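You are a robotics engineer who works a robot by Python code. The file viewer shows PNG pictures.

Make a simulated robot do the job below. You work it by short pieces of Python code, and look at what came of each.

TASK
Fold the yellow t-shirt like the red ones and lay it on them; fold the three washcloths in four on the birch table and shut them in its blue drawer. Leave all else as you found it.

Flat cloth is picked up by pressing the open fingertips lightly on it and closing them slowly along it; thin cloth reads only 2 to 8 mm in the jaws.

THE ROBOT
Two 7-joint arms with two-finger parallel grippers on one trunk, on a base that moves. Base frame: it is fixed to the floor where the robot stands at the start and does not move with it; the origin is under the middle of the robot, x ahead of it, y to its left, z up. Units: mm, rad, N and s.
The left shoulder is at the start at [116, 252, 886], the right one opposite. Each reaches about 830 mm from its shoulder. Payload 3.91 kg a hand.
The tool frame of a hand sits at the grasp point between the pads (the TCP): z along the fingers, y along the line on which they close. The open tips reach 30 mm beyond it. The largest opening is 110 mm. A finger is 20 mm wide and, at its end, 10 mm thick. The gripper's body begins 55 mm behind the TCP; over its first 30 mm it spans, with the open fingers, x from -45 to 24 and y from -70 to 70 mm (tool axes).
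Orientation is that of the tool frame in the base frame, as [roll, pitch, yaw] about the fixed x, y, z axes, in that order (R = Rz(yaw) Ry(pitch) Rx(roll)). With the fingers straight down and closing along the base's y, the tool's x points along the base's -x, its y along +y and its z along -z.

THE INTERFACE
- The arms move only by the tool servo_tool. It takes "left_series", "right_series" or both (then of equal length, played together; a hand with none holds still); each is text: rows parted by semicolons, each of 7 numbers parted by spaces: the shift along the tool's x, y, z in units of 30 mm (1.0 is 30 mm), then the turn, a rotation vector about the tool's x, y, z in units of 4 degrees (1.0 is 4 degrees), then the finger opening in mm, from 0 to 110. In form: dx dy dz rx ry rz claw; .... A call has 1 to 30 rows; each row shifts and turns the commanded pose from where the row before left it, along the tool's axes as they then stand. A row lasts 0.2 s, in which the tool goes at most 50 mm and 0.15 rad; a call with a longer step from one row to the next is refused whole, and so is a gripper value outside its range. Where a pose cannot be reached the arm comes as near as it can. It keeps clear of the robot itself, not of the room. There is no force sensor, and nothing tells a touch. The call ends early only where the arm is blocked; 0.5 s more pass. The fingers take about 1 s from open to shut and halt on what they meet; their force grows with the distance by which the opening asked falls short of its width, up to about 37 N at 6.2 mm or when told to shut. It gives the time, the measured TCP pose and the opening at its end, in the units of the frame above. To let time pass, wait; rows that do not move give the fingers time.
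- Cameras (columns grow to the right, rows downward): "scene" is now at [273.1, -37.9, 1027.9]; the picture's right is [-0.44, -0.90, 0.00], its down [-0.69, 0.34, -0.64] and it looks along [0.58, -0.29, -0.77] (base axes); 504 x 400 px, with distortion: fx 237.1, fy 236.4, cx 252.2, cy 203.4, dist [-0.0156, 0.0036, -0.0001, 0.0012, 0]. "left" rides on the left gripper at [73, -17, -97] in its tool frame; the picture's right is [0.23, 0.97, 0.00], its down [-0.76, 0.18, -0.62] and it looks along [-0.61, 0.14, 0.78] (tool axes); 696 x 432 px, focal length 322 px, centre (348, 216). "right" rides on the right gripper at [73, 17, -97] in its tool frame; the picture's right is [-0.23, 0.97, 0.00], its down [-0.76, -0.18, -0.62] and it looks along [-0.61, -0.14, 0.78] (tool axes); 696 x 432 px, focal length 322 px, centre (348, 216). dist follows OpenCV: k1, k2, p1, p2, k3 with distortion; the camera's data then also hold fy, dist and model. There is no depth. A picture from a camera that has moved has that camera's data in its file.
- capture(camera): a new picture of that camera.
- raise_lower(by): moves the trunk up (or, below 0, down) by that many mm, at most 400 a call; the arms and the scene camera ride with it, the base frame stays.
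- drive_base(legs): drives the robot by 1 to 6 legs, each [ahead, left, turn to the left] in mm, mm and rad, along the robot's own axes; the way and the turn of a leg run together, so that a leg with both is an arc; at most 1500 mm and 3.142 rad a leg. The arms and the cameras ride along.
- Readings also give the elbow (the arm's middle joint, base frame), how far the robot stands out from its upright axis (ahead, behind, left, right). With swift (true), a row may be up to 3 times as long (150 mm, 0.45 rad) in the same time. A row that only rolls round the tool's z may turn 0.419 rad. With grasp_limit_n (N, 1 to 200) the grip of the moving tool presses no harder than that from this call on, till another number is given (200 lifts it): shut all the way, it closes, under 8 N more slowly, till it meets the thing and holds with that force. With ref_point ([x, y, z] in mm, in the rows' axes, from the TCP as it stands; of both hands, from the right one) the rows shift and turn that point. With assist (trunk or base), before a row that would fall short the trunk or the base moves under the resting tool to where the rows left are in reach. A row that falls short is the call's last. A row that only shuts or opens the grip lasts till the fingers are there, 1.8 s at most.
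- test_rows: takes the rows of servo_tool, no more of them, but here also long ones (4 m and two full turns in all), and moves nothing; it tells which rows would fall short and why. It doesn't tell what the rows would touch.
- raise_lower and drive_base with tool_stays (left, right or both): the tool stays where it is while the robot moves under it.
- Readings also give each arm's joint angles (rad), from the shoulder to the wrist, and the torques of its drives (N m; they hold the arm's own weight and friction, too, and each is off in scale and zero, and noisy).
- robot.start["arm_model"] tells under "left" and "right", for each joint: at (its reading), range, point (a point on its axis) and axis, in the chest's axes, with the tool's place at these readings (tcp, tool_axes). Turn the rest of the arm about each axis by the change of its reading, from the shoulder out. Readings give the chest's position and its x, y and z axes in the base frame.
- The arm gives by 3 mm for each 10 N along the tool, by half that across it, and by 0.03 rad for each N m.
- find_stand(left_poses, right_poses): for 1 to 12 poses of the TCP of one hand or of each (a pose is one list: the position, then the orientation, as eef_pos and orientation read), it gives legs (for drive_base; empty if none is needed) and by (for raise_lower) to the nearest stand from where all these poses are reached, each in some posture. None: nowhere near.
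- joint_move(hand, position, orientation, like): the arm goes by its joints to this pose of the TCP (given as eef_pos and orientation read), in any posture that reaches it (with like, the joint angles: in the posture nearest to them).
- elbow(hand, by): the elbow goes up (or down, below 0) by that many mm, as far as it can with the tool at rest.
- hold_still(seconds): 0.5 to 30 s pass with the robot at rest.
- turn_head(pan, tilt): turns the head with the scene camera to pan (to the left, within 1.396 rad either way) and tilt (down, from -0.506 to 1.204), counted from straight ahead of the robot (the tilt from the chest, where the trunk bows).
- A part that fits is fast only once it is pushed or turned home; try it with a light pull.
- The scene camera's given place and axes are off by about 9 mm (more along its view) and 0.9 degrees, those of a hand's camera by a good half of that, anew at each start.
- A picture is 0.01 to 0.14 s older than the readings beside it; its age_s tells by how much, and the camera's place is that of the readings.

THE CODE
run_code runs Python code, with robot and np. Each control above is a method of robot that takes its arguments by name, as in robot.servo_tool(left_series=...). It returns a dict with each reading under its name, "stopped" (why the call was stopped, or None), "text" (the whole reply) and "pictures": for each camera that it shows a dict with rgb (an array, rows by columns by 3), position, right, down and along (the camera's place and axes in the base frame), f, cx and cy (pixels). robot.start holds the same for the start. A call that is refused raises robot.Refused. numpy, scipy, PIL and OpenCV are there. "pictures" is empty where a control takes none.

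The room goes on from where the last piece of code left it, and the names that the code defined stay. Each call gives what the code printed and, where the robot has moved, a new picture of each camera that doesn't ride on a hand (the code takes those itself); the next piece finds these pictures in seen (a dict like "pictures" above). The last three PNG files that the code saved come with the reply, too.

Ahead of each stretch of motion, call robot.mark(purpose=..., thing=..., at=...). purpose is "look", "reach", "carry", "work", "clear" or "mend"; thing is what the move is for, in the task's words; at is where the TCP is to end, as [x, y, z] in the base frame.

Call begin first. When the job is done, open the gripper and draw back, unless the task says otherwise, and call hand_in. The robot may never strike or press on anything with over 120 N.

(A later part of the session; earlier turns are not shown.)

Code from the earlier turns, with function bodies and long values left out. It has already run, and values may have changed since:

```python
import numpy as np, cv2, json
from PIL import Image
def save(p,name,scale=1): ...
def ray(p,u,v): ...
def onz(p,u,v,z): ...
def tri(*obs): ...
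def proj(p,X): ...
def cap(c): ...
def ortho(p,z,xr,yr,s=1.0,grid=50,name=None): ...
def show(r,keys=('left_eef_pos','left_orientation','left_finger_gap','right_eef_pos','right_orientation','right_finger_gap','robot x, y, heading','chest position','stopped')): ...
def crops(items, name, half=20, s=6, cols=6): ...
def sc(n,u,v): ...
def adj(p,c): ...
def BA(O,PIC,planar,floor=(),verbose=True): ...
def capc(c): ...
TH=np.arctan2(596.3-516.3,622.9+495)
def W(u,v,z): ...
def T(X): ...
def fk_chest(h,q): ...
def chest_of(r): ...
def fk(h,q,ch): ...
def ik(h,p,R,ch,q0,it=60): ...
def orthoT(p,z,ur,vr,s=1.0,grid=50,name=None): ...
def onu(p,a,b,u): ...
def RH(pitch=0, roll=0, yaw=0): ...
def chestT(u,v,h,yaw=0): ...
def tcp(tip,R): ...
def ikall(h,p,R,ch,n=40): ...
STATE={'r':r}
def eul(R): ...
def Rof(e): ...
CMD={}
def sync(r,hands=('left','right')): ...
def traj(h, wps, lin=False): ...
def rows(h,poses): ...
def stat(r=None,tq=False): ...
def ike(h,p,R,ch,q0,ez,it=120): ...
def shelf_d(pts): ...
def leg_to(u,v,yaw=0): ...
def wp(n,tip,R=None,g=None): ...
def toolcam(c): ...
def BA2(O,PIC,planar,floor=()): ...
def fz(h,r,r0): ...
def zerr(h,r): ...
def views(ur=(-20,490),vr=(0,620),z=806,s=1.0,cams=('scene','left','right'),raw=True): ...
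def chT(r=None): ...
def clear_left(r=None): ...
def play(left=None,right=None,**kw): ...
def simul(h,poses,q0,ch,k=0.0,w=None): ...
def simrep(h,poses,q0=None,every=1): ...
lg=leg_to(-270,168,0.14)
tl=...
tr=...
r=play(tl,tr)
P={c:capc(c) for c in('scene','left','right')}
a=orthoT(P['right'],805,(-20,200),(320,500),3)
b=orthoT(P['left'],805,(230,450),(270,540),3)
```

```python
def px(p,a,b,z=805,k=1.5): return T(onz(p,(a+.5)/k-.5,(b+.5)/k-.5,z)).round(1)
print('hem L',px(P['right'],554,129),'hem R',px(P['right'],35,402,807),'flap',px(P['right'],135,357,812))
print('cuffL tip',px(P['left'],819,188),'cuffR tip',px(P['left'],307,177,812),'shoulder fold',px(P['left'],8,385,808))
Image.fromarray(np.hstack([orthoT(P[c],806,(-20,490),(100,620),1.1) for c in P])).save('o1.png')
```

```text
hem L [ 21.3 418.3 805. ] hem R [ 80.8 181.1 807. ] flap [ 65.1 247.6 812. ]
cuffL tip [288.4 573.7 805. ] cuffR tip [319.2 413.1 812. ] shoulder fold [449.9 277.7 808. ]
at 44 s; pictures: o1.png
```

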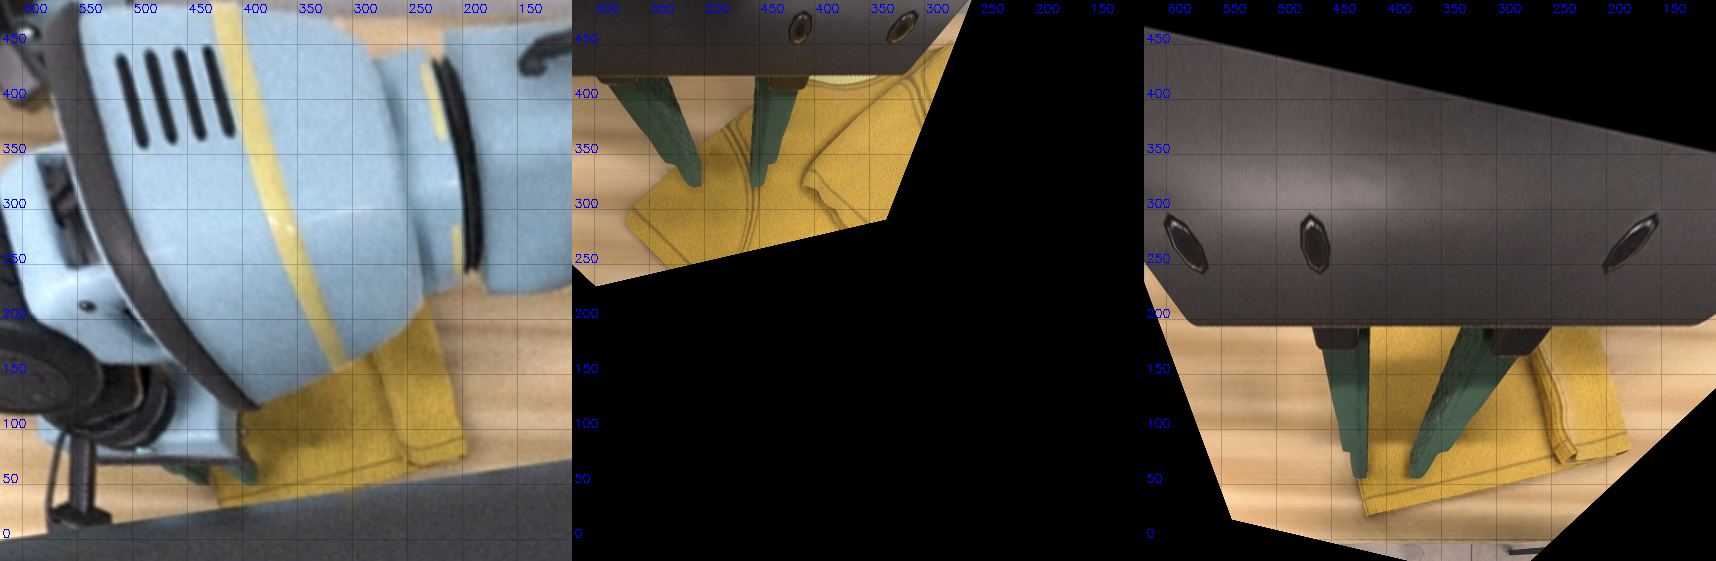

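```python
tr=traj('right',[wp(3,(110,370,860),RH(2,2,4),20),wp(5,(300,282,845),RH(8,0,12),12),wp(2,(309.5,276,815),RH(8,0,14),12),wp(1,(309.5,276,808.5),RH(8,0,14),12)])
simrep('right',tr);play(right=tr,test=True)
robot.mark(purpose="mend",thing="yellow t-shirt",at=tr[-1][0].tolist())
r=play(right=tr)
save(capc('right'),'right.png',1.5)
```

```text
right end q [ 1.84  0.01 -1.61  1.08  1.28 -1.4   1.  ] elb [1.46e+02 1.00e+00 1.07e+03] min elbow z 1064 max err 0.0 min margin [1.08 0.15 0.96 1.04 1.53 0.43 1.2 ]
every row is in reach
left tip(T) [319.8 478.4 827.6] err [-0.4  0.4 -0.4] rot err 0.006 gap 36.5 q [ 1.76  0.48 -1.33  1.14 -1.84  1.56 -2.66] elb [  34.  597. 1058.] 
right tip(T) [309.5 276.  809.3] err [ 0.1 -0.1  0.8] rot err 0.007 gap 12.4 q [ 1.82  0.01 -1.57  1.08  1.25 -1.42  0.99] elb [ 145.   -0. 1065.] 
t 46.6 stopped None
at 47 s; pictures: scene, right.png
```

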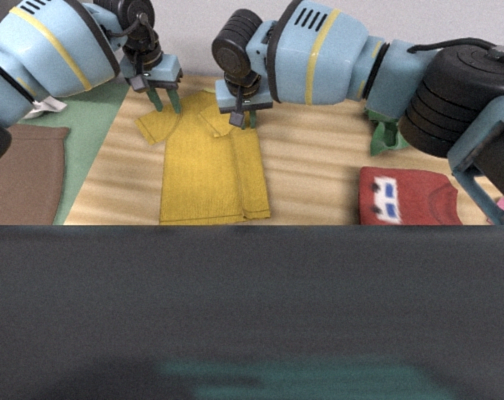

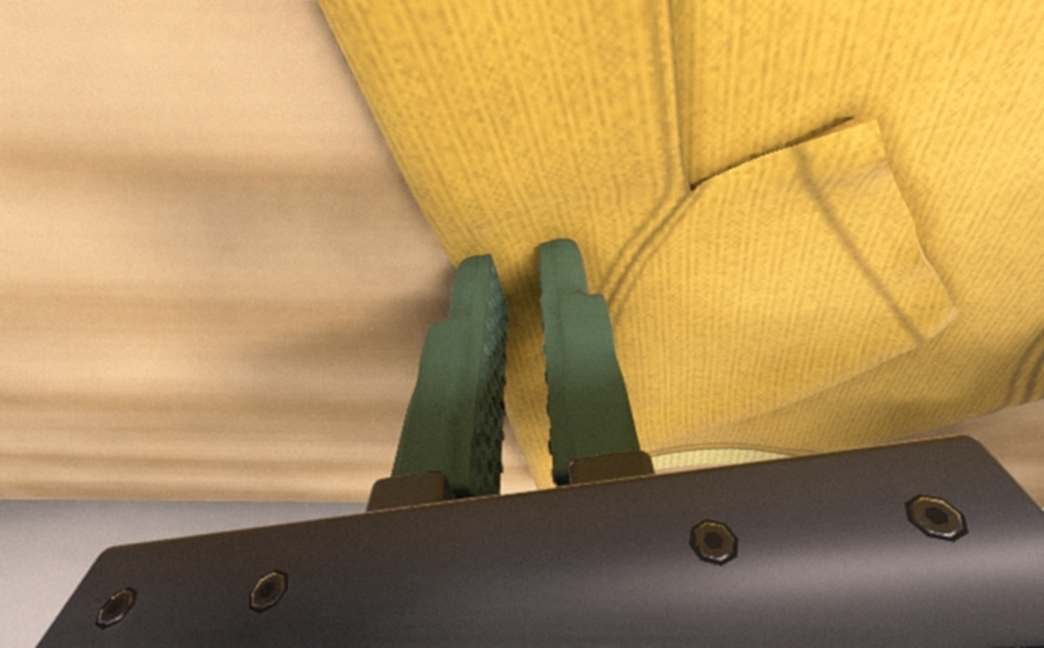

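```python
tr=traj('right',[wp(1,(309.5,274,807),RH(8,0,14),12),wp(4,(301,226,807),RH(8,0,7),12),wp(4,(287,178,807),RH(8,0,0),12)])
robot.mark(purpose="mend",thing="yellow t-shirt",at=tr[-1][0].tolist())
r=play(right=tr)
P=views(vr=(50,600))
```

```text
left tip(T) [319.8 478.4 827.8] err [-0.4  0.5 -0.2] rot err 0.006 gap 36.5 q [ 1.76  0.48 -1.33  1.14 -1.84  1.56 -2.66] elb [  34.  597. 1058.] 
right tip(T) [287.7 179.6 808.9] err [0.5 1.6 1.9] rot err 0.002 gap 12.4 q [ 1.82  0.34 -1.58  1.5   1.23 -1.43  1.33] elb [ 152. -108. 1064.] 
t 48.9 stopped None
at 49 s; pictures: scene, left.png, right.png, o1.png
```

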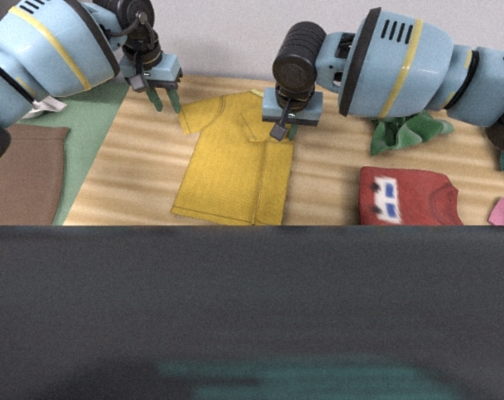

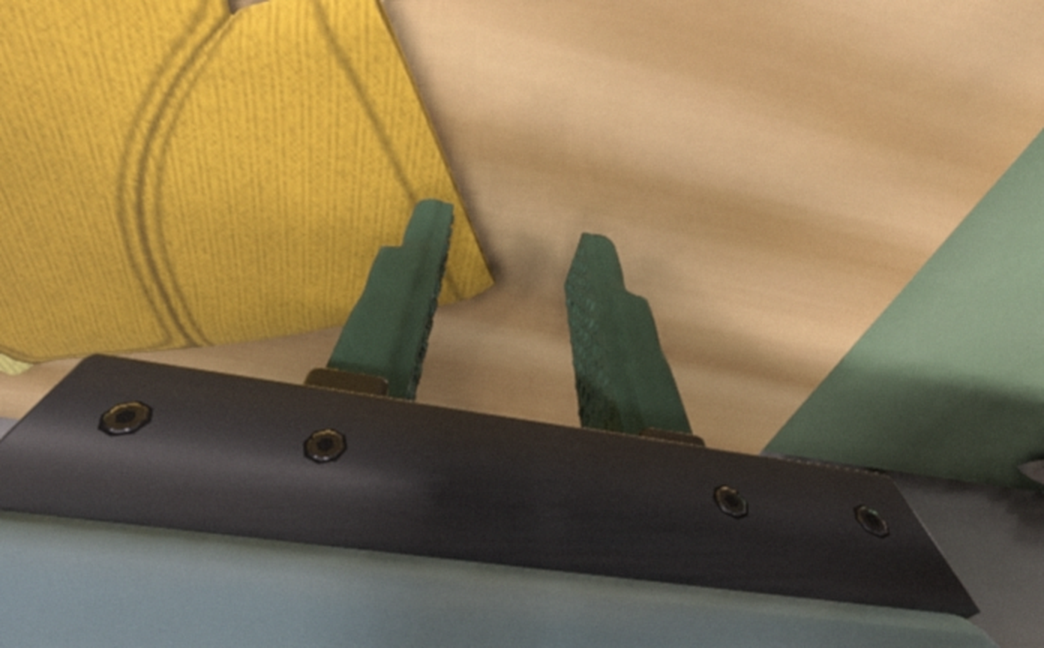

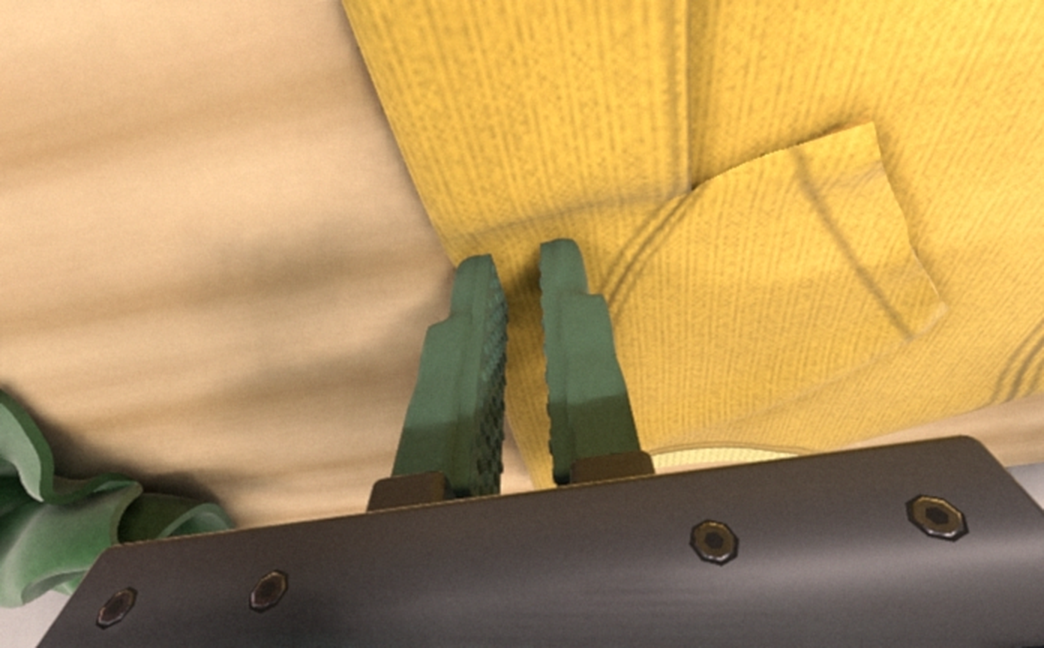

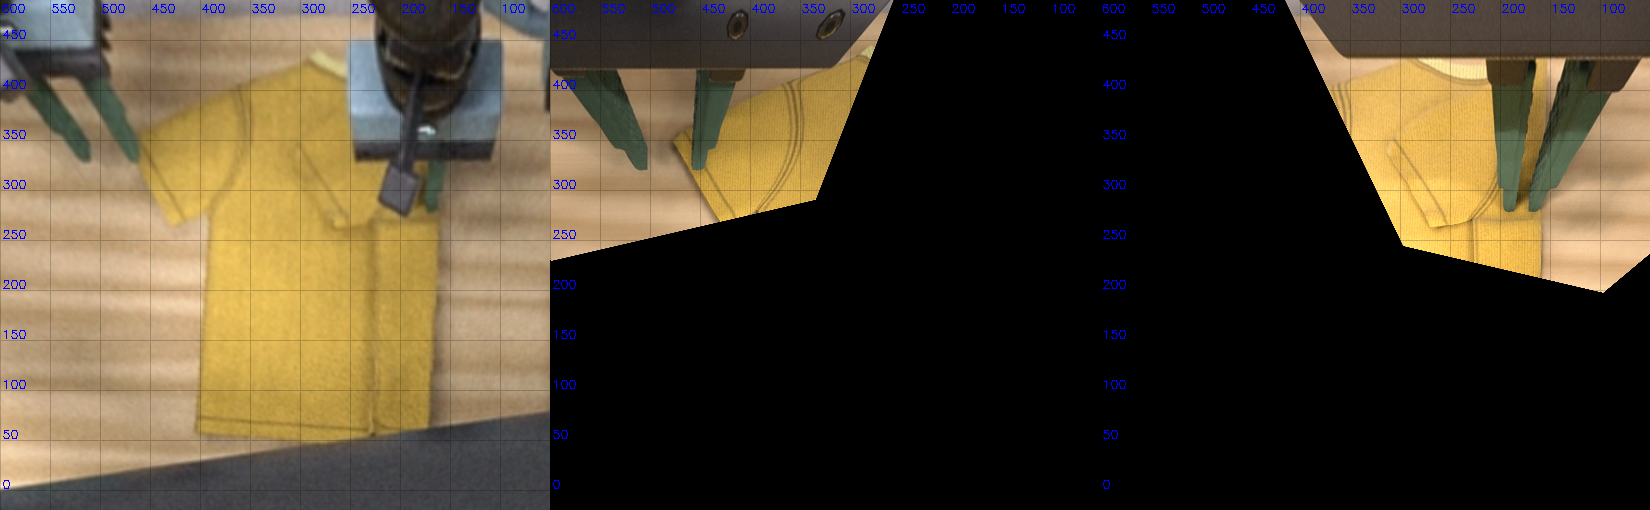

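```python
tr=traj('right',[wp(2,(280,182,835),RH(7,0,0),16),wp(4,(130,270,860),RH(2,0,-2),26),wp(4,(72,384.5,826),RH(0,0,-3),26)])
tl=traj('left',[wp(6,(332,442,824),RH(0,0,-3),26),wp(4,(332,442,815),RH(0,0,-3),26)])
simrep('left',tl)
robot.mark(purpose="reach",thing="yellow t-shirt",at=tr[-1][0].tolist())
r=play(tl,tr);print(clear_left())
P={c:capc(c) for c in('left','right')}
a=orthoT(P['right'],805,(0,220),(300,480),3);b=orthoT(P['left'],805,(230,450),(320,520),3)
Image.fromarray(np.hstack([a,b])).save('o1.png')
```

```text
shelf [100, 105, 110, 114, 117, 118, 119, 120, 120, 122]
left end q [ 1.76  0.38 -1.35  1.04 -1.86  1.54 -2.69] elb [  50.  565. 1053.] min elbow z 1053 max err 0.0 min margin [1.2  0.78 1.22 1.01 1.01 0.44 0.31]
left tip(T) [332.  442.1 813.9] err [ 0.1  0.2 -1.1] rot err 0.006 gap 26.8 q [ 1.76  0.38 -1.35  1.04 -1.85  1.54 -2.69] elb [  50.  565. 1053.] 
right tip(T) [ 72.4 384.8 825.8] err [ 0.4  0.5 -0.2] rot err 0.007 gap 26.4 q [ 1.77 -0.24 -1.59  1.41  1.31 -1.58  1.85] elb [ 113.   80. 1052.] 
t 51.5 stopped None
121
at 51 s; pictures: scene, o1.png
```

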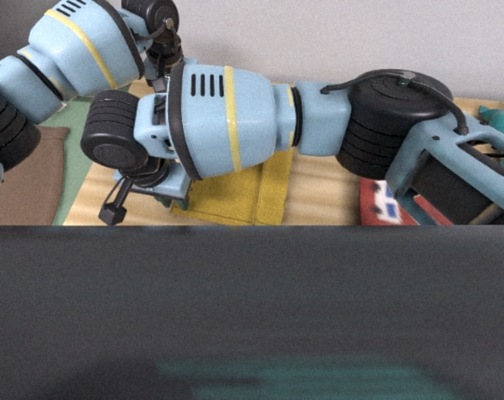

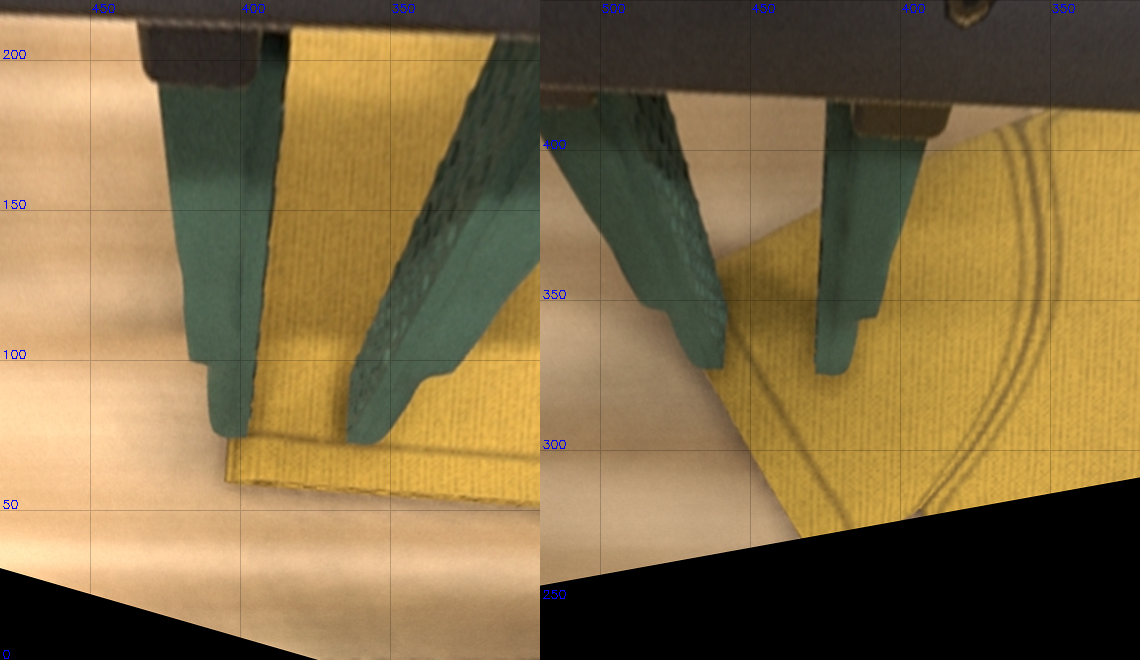

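```python
Ry=RH(0,0,-3)
tl=traj('left',[wp(3,(332,444.5,802.5),Ry,26),wp(1,(332,444.5,802.5),Ry,26),wp(6,(331.4,432.5,802.5),Ry,0),wp(1,(331.4,432.5,802.5),Ry,0)],lin=True)
tr=traj('right',[wp(3,(73,385.5,803),Ry,26),wp(1,(73,385.5,803),Ry,26),wp(6,(72.4,373.5,803),Ry,0),wp(1,(72.4,373.5,803),Ry,0)],lin=True)
robot.mark(purpose="work",thing="yellow t-shirt",at=tl[-1][0].tolist())
r=play(tl,tr)
save(capc('left'),'left.png',1.5);save(capc('right'),'right.png',1.5)
```

```text
left tip(T) [332.3 434.2 807.8] err [0.6 1.5 5.3] rot err 0.009 gap 1.1 q [ 1.75  0.36 -1.36  1.04 -1.87  1.52 -2.67] elb [  51.  560. 1050.] 
right tip(T) [ 71.6 375.4 804.6] err [-1.   1.8  1.6] rot err 0.003 gap 3.8 q [ 1.73 -0.21 -1.62  1.44  1.27 -1.55  1.85] elb [ 114.   70. 1039.] 
t 53.8 stopped None
at 54 s; pictures: scene, left.png, right.png
```

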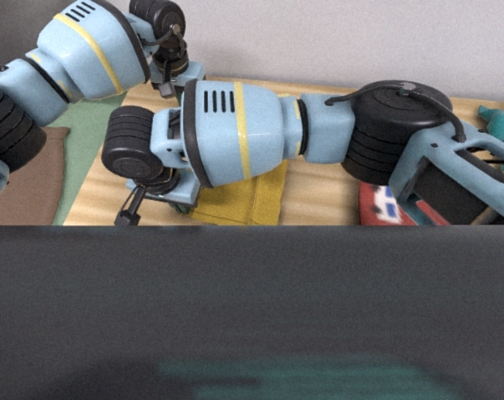

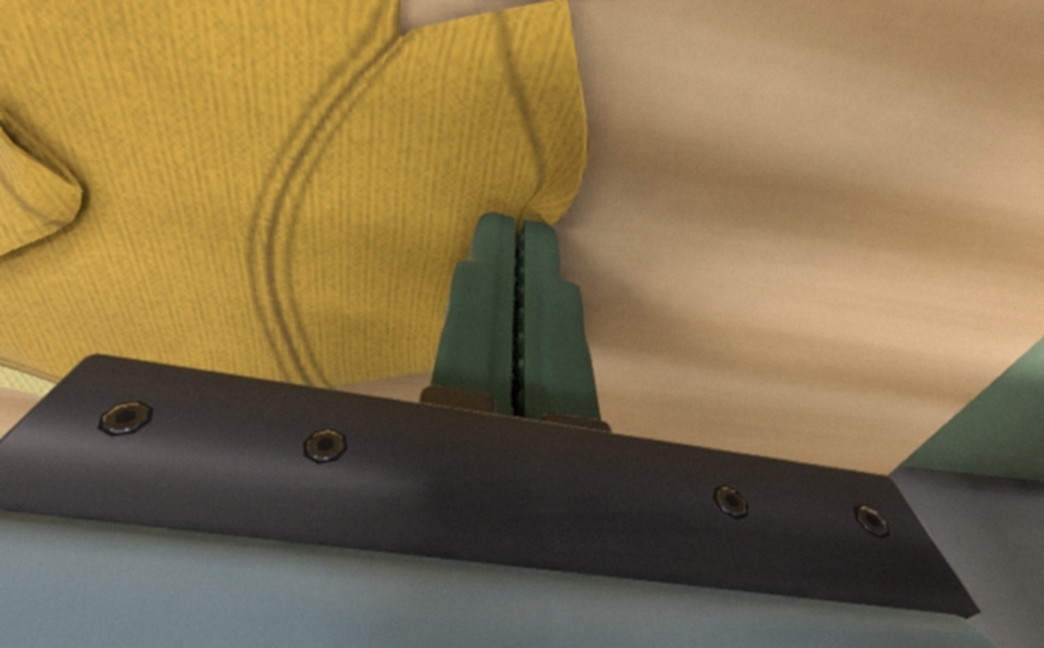

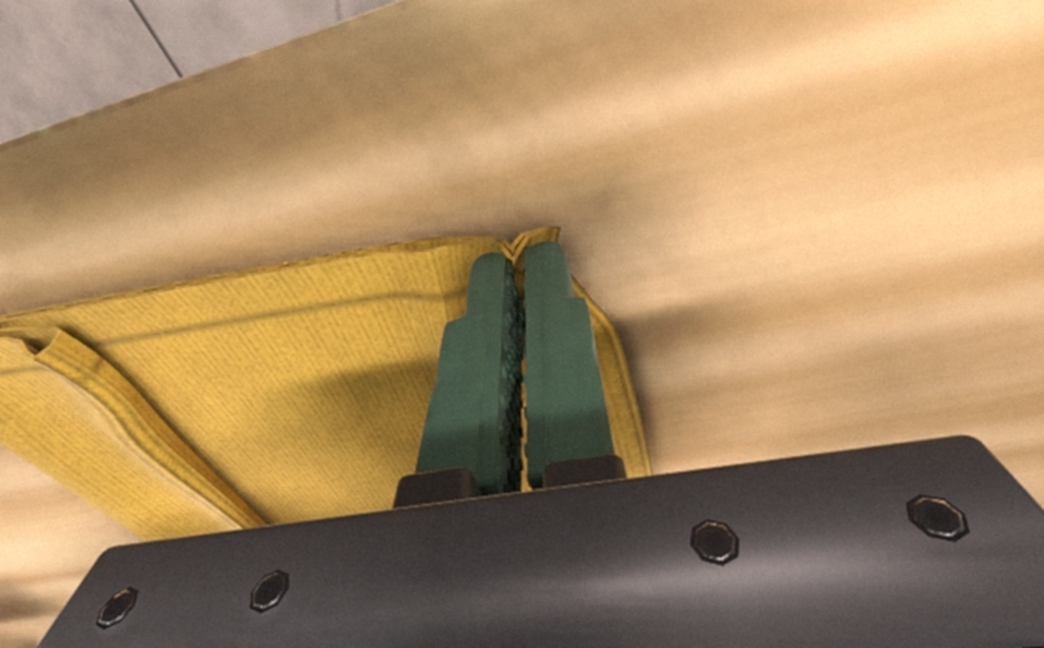

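```python
tl=traj('left',[wp(3,(329,393,868),RH(6,2,-3),0),wp(3,(326,326,894),RH(11,6,-3),0),wp(3,(322,259,867),RH(14,11,-3),0),wp(3,(320,226,828),RH(16,14,-3),0)])
tr=traj('right',[wp(3,(71.5,365,836),RH(0,8,-3),0),wp(3,(70.5,343,847),RH(0,18,-3),0),wp(3,(69.5,323,835),RH(0,27,-3),0),wp(3,(69,312,821),RH(0,30,-3),0)])
simrep('left',tl);simrep('right',tr);play(tl,tr,test=True)
```

```text
shelf [123, 121, 124, 130, 139, 150, 165, 184, 202, 217, 231, 242]
left end q [ 1.8  -0.05 -1.54  1.13 -2.17  1.57 -2.17] elb [  81.  425. 1060.] min elbow z 1058 max err 0.0 min margin [1.1  0.35 1.02 1.09 0.7  0.38 0.39]
right end q [ 1.58  0.3  -1.54  2.04  0.99 -1.17  1.92] elb [ 127. -101.  994.] min elbow z 994 max err 0.0 min margin [1.22 0.23 0.97 0.47 1.59 0.47 1.05]
every row is in reach
at 54 s; pictures: scene
```

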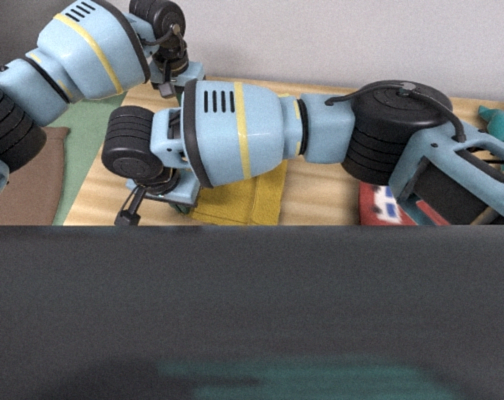

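```python
robot.mark(purpose="work",thing="yellow t-shirt",at=tl[-1][0].tolist())
r=play(tl,tr)
P=views(vr=(50,500),z=808)
```

```text
left tip(T) [320.7 226.7 828.2] err [0.7 0.9 0.2] rot err 0.004 gap 0.5 q [ 1.8  -0.05 -1.54  1.13 -2.17  1.58 -2.17] elb [  82.  426. 1059.] 
right tip(T) [ 69.  312.7 820.7] err [ 0.1  0.7 -0.3] rot err 0.004 gap 3.4 q [ 1.59  0.3  -1.55  2.04  0.99 -1.16  1.93] elb [ 129. -100.  997.] 
t 56.8 stopped None
at 57 s; pictures: scene, left.png, right.png, o1.png
```

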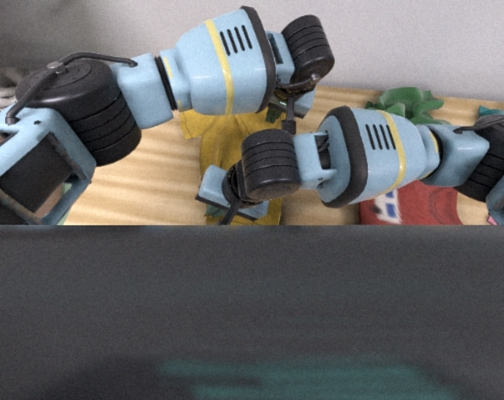

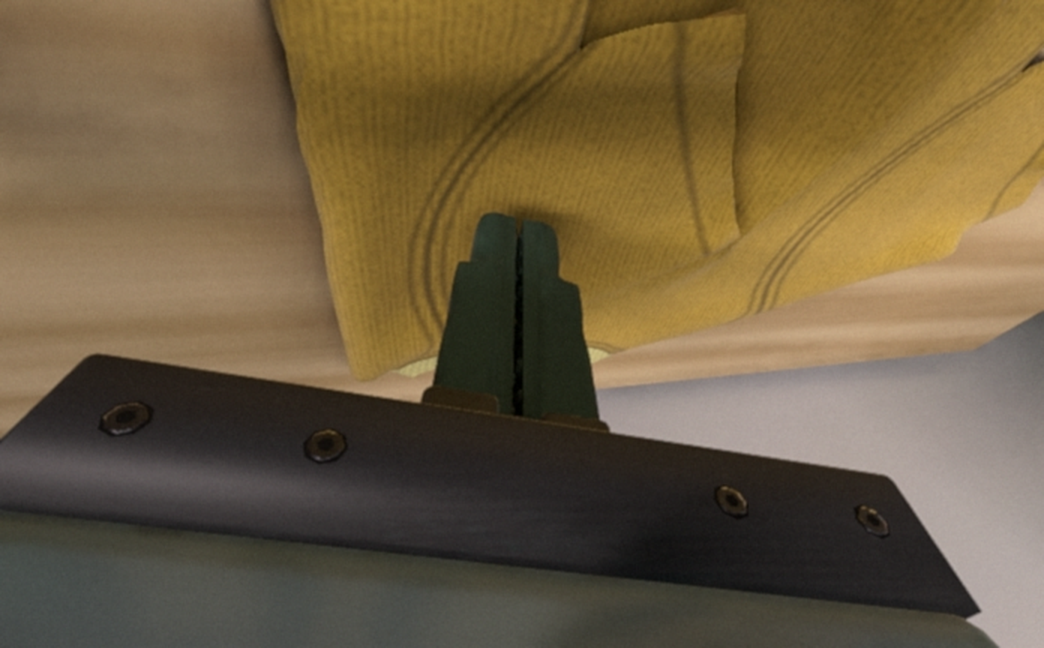

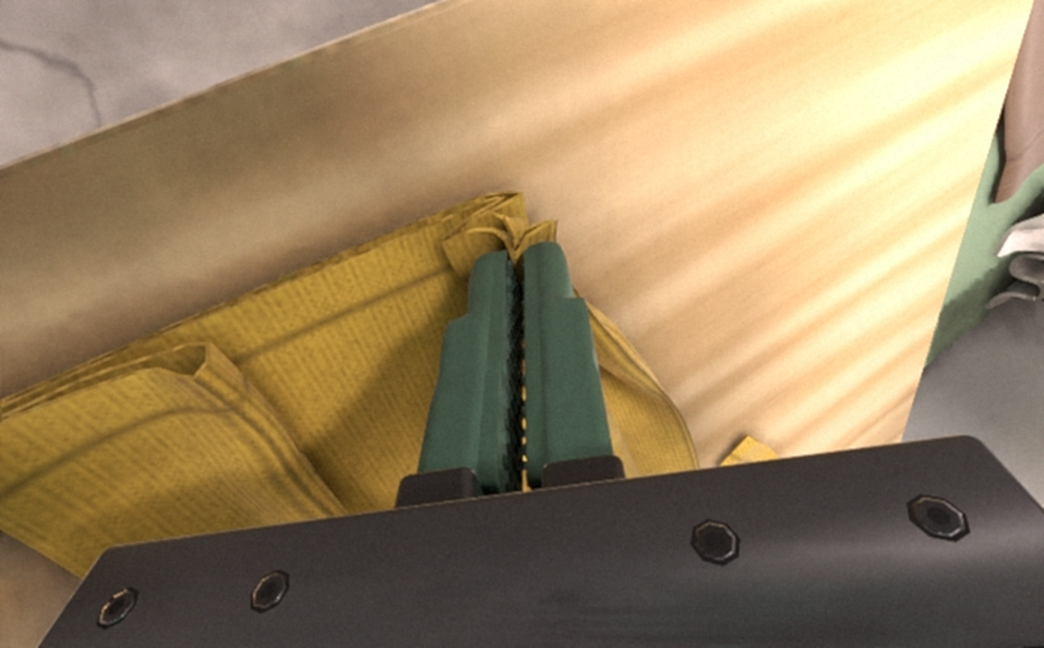

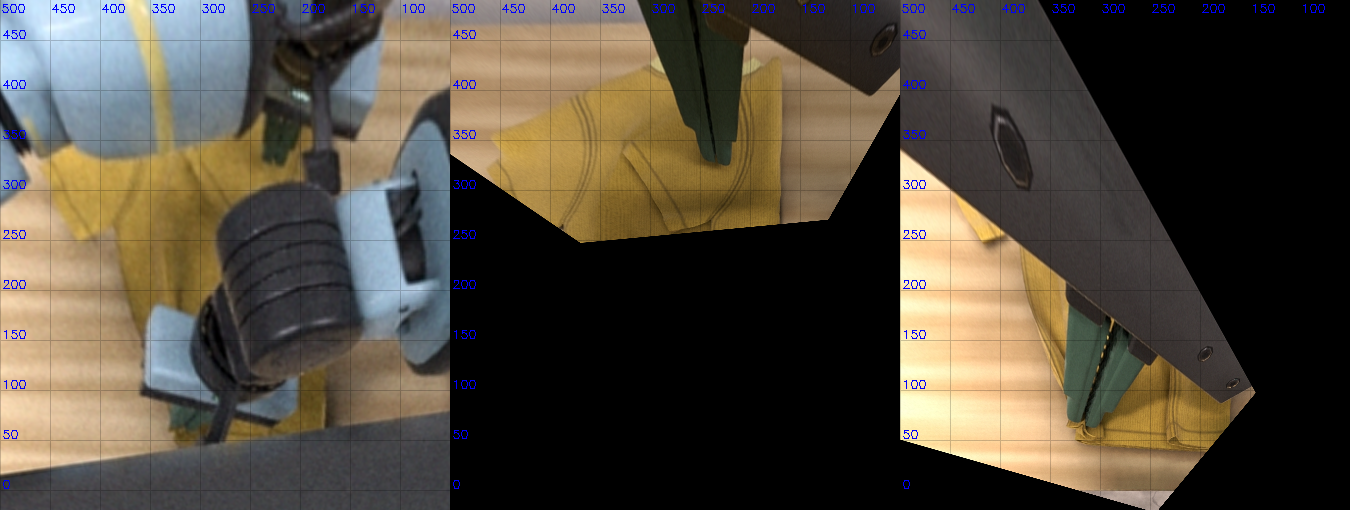

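```python
tl=traj('left',[wp(3,(322,280,860),RH(12,9,-2),15),wp(4,(325,400,860),RH(4,2,0),38),wp(2,(326,425,842),RH(0,0,0),38)])
simrep('left',tl)
robot.mark(purpose="mend",thing="yellow t-shirt",at=tl[-1][0].tolist())
r=play(left=tl)
P={c:capc(c) for c in('scene','left')}
save(P['left'],'left.png',1.5)
a=orthoT(P['scene'],808,(30,450),(130,520),2);b=orthoT(P['left'],808,(30,450),(130,520),2)
Image.fromarray(np.hstack([a,b])).save('o1.png')
```

```text
shelf [223, 204, 186, 167, 149, 134, 123, 118, 118]
left end q [ 1.78  0.38 -1.33  1.12 -1.84  1.59 -2.57] elb [  52.  566. 1064.] min elbow z 1064 max err 0.0 min margin [1.14 0.4  1.06 1.08 0.73 0.4  0.43]
left tip(T) [326.  425.9 841.6] err [-0.1  0.9 -0.4] rot err 0.003 gap 38.2 q [ 1.78  0.38 -1.33  1.12 -1.85  1.59 -2.57] elb [  51.  568. 1062.] 
right tip(T) [ 69.1 312.5 820.6] err [ 0.2  0.6 -0.4] rot err 0.005 gap 3.4 q [ 1.59  0.3  -1.55  2.04  0.99 -1.16  1.93] elb [ 129. -100.  997.] 
t 59.0 stopped None
at 59 s; pictures: scene, left.png, o1.png
```

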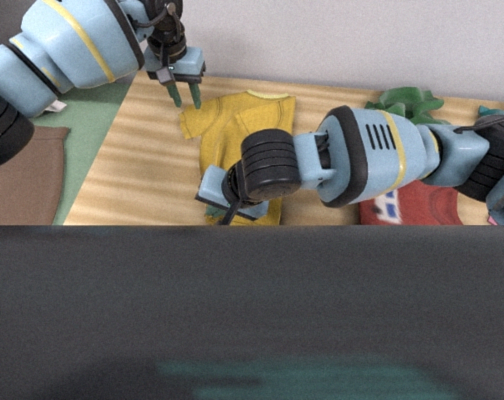

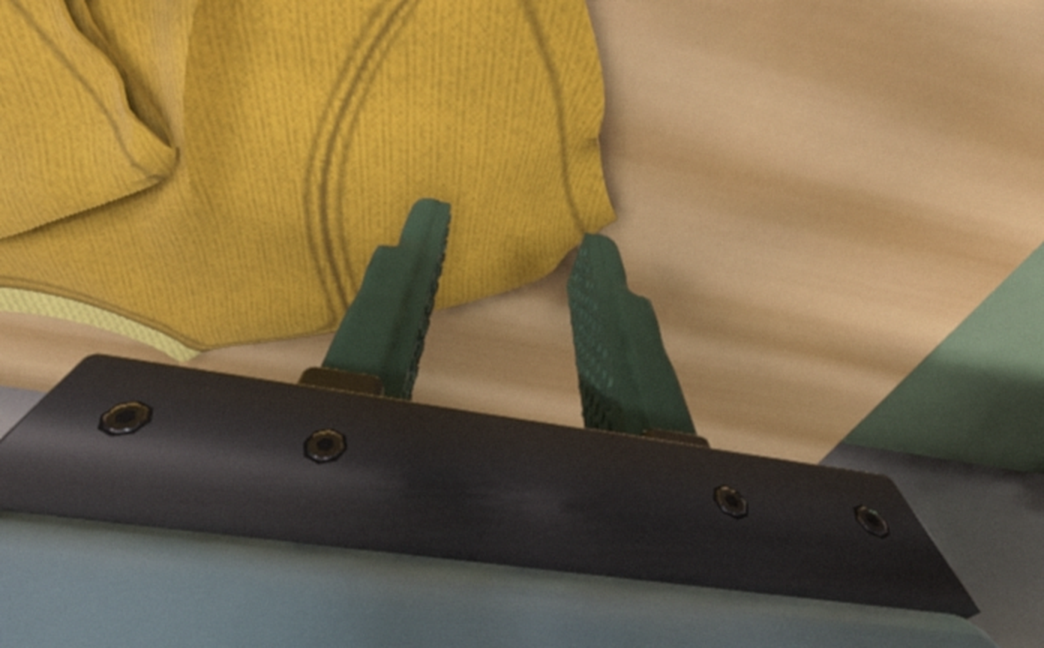

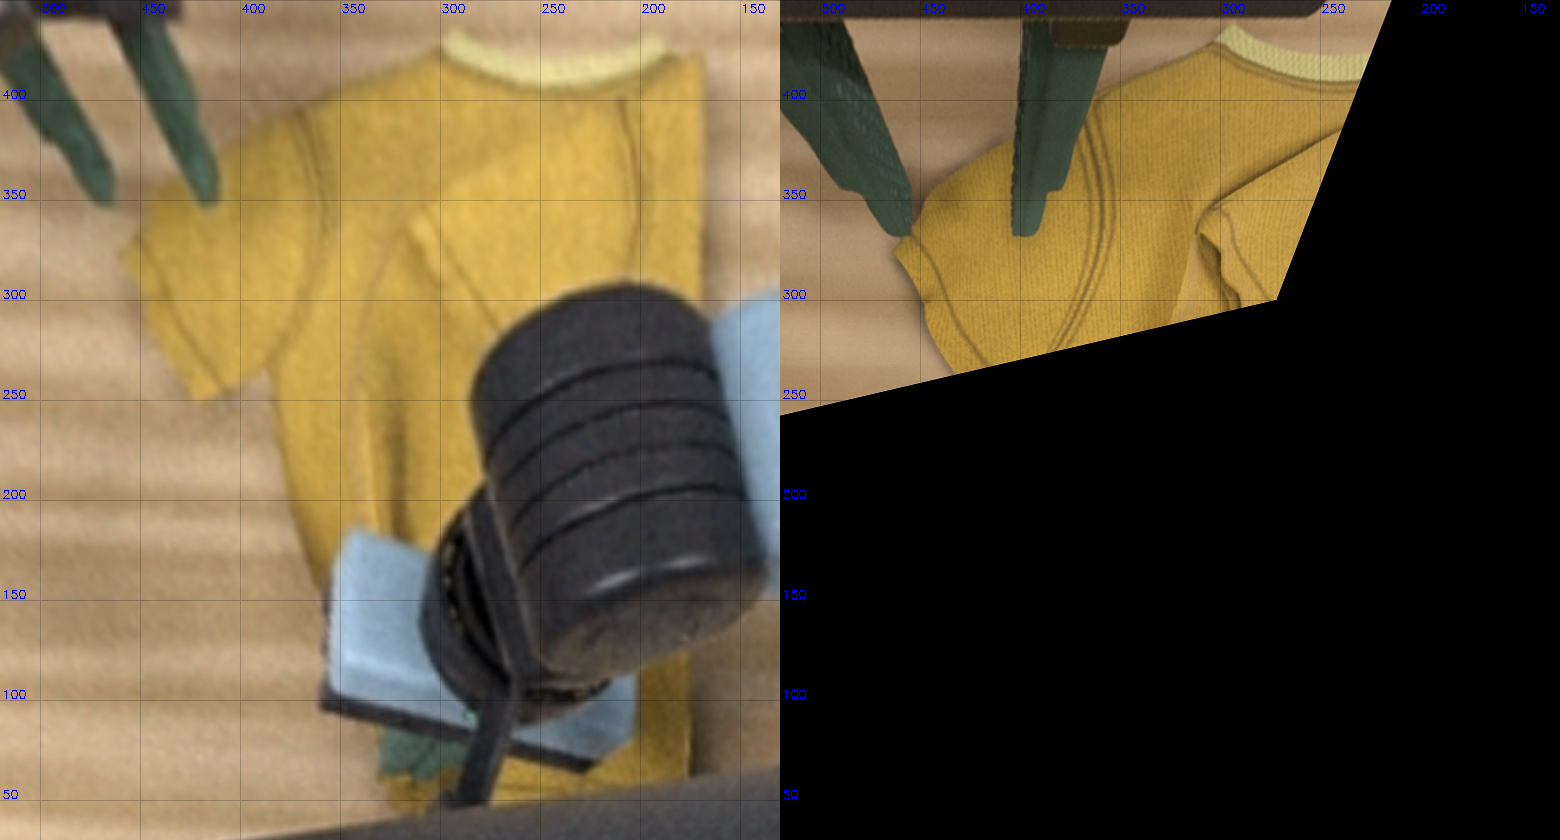

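```python
tl=traj('left',[wp(2,(308,424,815),RH(),38),wp(2,(308,424,805.2),RH(),38),wp(8,(308,422,805.2),RH(),0),wp(1,(308,422,805.2),RH(),0)],lin=True)
robot.mark(purpose="mend",thing="yellow t-shirt",at=tl[-1][0].tolist())
r=play(left=tl)
save(capc('left'),'left.png',1.5)
```

```text
left tip(T) [308.8 422.7 807.3] err [0.7 0.7 2.1] rot err 0.004 gap 3.6 q [ 1.72  0.41 -1.35  1.2  -1.87  1.55 -2.52] elb [  42.  575. 1044.] 
right tip(T) [ 68.9 312.5 820.7] err [-0.1  0.5 -0.3] rot err 0.002 gap 3.4 q [ 1.59  0.3  -1.55  2.04  0.99 -1.16  1.93] elb [ 129. -100.  997.] 
t 63.1 stopped None
at 63 s; pictures: scene, left.png
```

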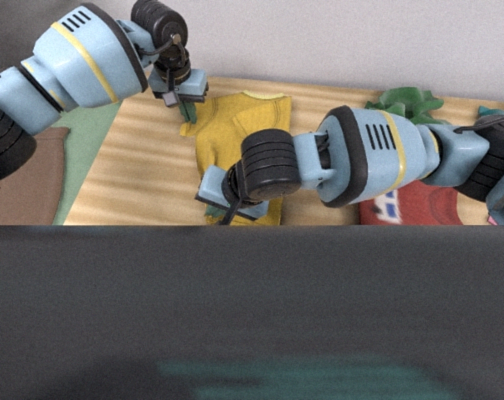

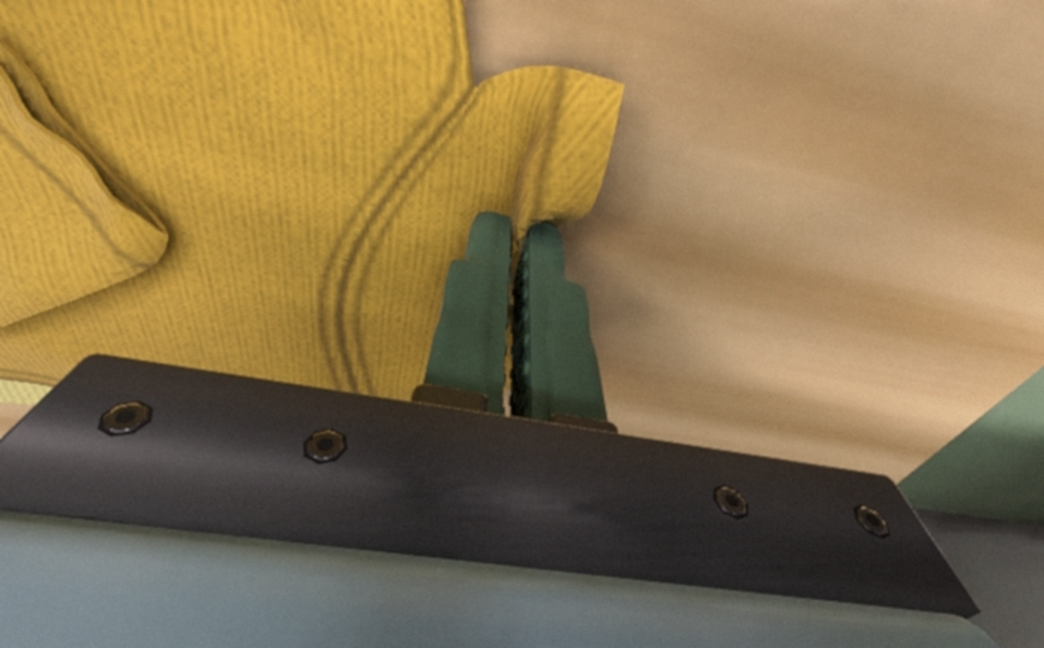

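```python
tl=traj('left',[wp(3,(310,390,866),RH(5,2,0),0),wp(3,(313,332,890),RH(10,6,0),0),wp(3,(315,270,865),RH(13,11,0),0),wp(3,(315,239,828),RH(15,15,0),0)])
robot.mark(purpose="work",thing="yellow t-shirt",at=tl[-1][0].tolist())
r=play(left=tl)
P=views(vr=(100,480),z=808,s=1.3)
```

```text
left tip(T) [315.5 239.3 827.6] err [ 0.5  0.5 -0.4] rot err 0.005 gap 3.6 q [ 1.79 -0.02 -1.53  1.17 -2.17  1.6  -2.12] elb [  82.  437. 1057.] 
right tip(T) [ 69.2 312.5 820.7] err [ 0.2  0.6 -0.3] rot err 0.004 gap 3.4 q [ 1.6   0.3  -1.55  2.04  0.99 -1.16  1.93] elb [ 129. -100.  997.] 
t 65.9 stopped None
at 66 s; pictures: scene, left.png, right.png, o1.png
```

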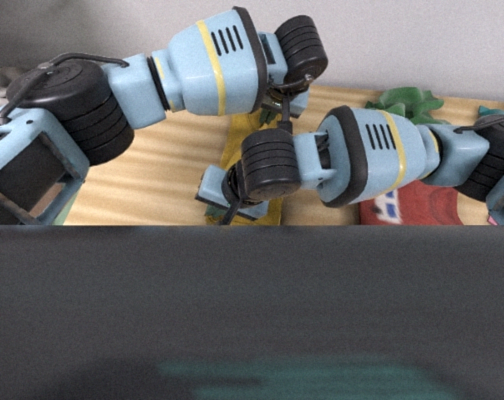

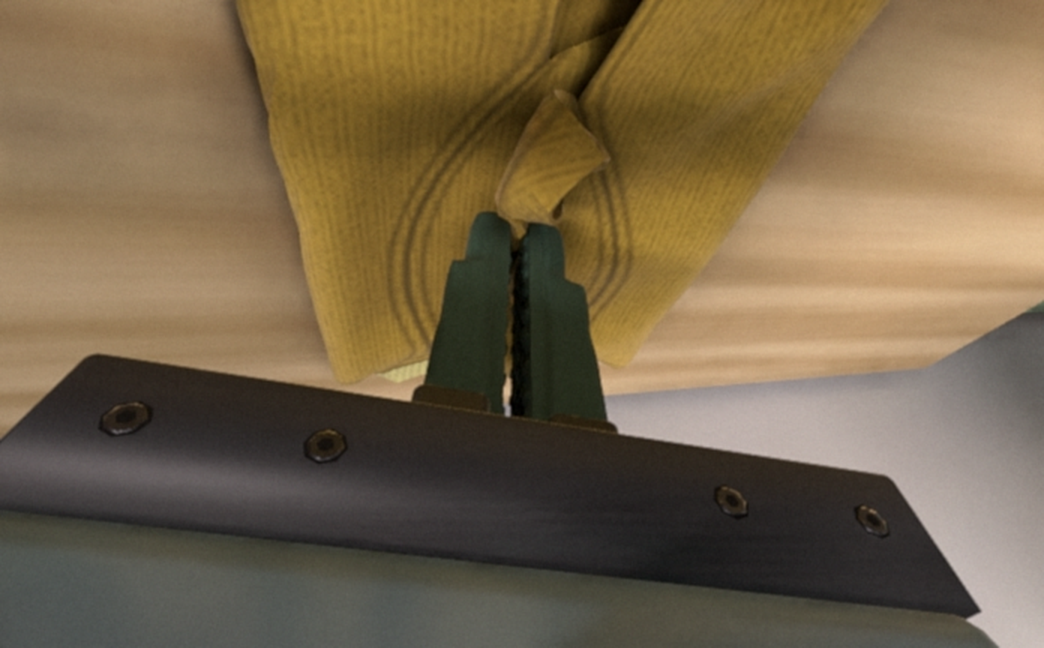

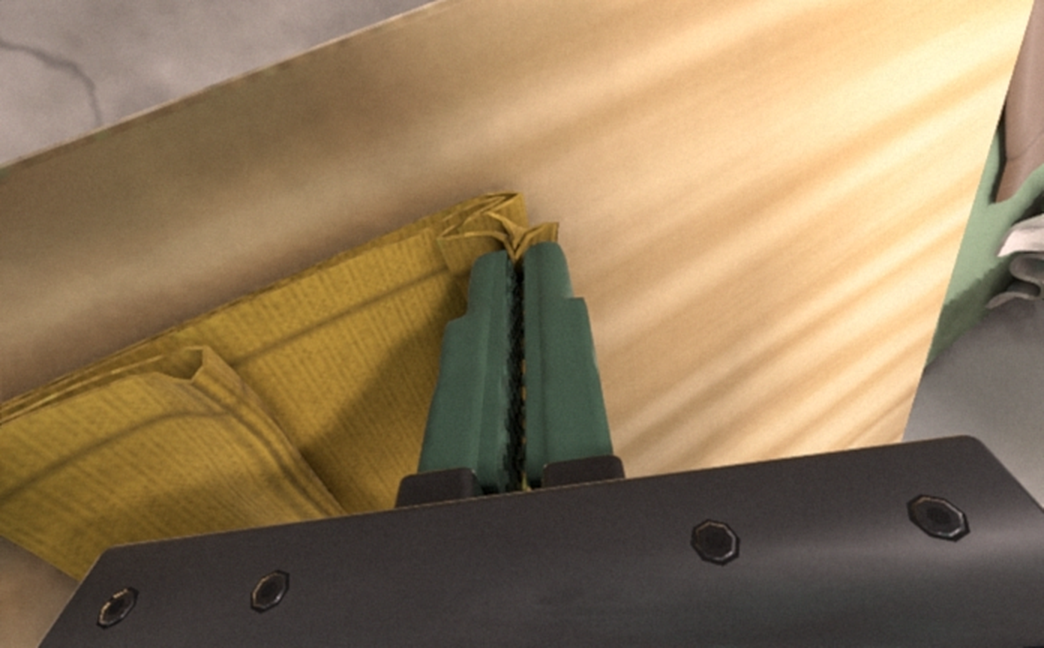

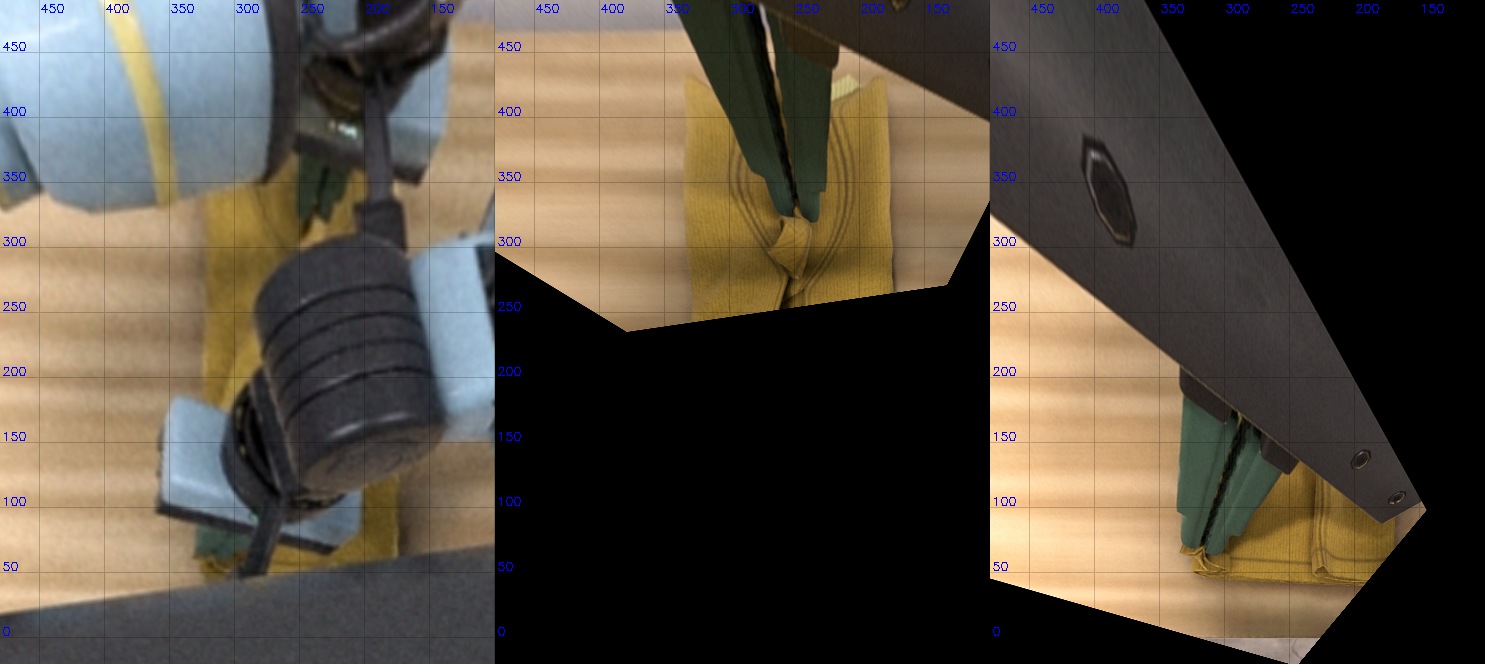

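```python
tl=traj('left',[wp(3,(315,243,829),RH(15,28,0),0),wp(3,(315,232,829),RH(15,20,0),22),wp(4,(312,185,824),RH(16,4,0),24),wp(3,(305,200,875),RH(14,0,8),30),wp(5,(270,350,900),RH(8,-5,35),38)])
tr=traj('right',[wp(3,(69,315,821),RH(0,30,-3),0),wp(3,(69,303,821),RH(0,20,-3),22),wp(4,(67,264,819),RH(0,5,-3),24),wp(3,(75,215,870),RH(0,3,-8),30),wp(5,(130,100,920),RH(3,5,-35),38)])
simrep('left',tl);simrep('right',tr);play(tl,tr,test=True)
```

```text
shelf [252, 267, 274, 271, 263, 256, 252, 250, 249, 245, 236, 224, 213, 199, 180, 160, 143, 126]
left end q [ 1.71  0.45 -1.16  1.61 -1.92  1.68 -1.62] elb [  35.  589. 1047.] min elbow z 1046 max err 0.0 min margin [1.15 0.24 0.93 0.9  0.65 0.29 0.84]
right end q [ 1.86  0.7  -1.37  2.26  1.46 -1.64  2.28] elb [ 121. -225. 1095.] min elbow z 997 max err 0.0 min margin [1.1  0.57 0.96 0.25 1.4  0.36 0.72]
every row is in reach
at 66 s; pictures: scene
```

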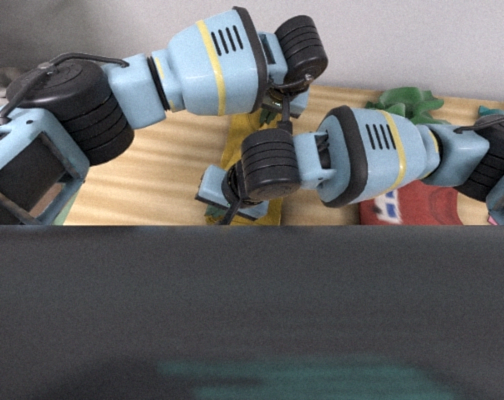

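```python
tl=traj('left',[wp(3,(315,243,829),RH(15,28,0),0),wp(3,(315,232,829),RH(15,20,0),22),wp(4,(312,185,824),RH(16,4,0),24),wp(3,(305,200,875),RH(14,0,12),30),wp(6,(290,330,900),RH(6,-8,60),38)])
tr=traj('right',[wp(3,(69,315,821),RH(0,30,-3),0),wp(3,(69,303,821),RH(0,20,-3),22),wp(4,(67,264,819),RH(0,5,-3),24),wp(3,(75,200,870),RH(0,3,10),30),wp(6,(200,90,915),RH(3,10,60),38)])
simrep('left',tl);simrep('right',tr)
robot.mark(purpose="clear",thing="yellow t-shirt",at=tl[-1][0].tolist())
r=play(tl,tr)
P=views(vr=(100,420),z=810,s=1.5)
```

```text
shelf [252, 267, 274, 271, 263, 256, 252, 251, 250, 245, 236, 224, 214, 204, 192, 179, 166, 156, 143]
left end q [ 1.68  0.36 -1.09  1.47 -1.94  1.7  -1.25] elb [  46.  561. 1037.] min elbow z 1037 max err 0.0 min margin [1.15 0.24 0.93 0.98 0.65 0.29 0.84]
right end q [ 1.93  0.78 -1.46  2.06  1.49 -1.46  0.37] elb [ 111. -246. 1111.] min elbow z 997 max err 0.0 min margin [1.04 0.56 0.96 0.32 1.37 0.42 1.03]
left tip(T) [289.8 330.8 900.5] err [-0.3  0.9  0.5] rot err 0.004 gap 37.7 q [ 1.67  0.35 -1.07  1.47 -1.95  1.7  -1.26] elb [  45.  560. 1034.] 
right tip(T) [200.3  90.8 914.4] err [ 0.2  0.8 -0.6] rot err 0.002 gap 37.7 q [ 1.92  0.78 -1.45  2.06  1.49 -1.46  0.37] elb [ 111. -246. 1110.] 
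t 70.8 stopped None
at 71 s; pictures: scene, left.png, right.png, o1.png
```

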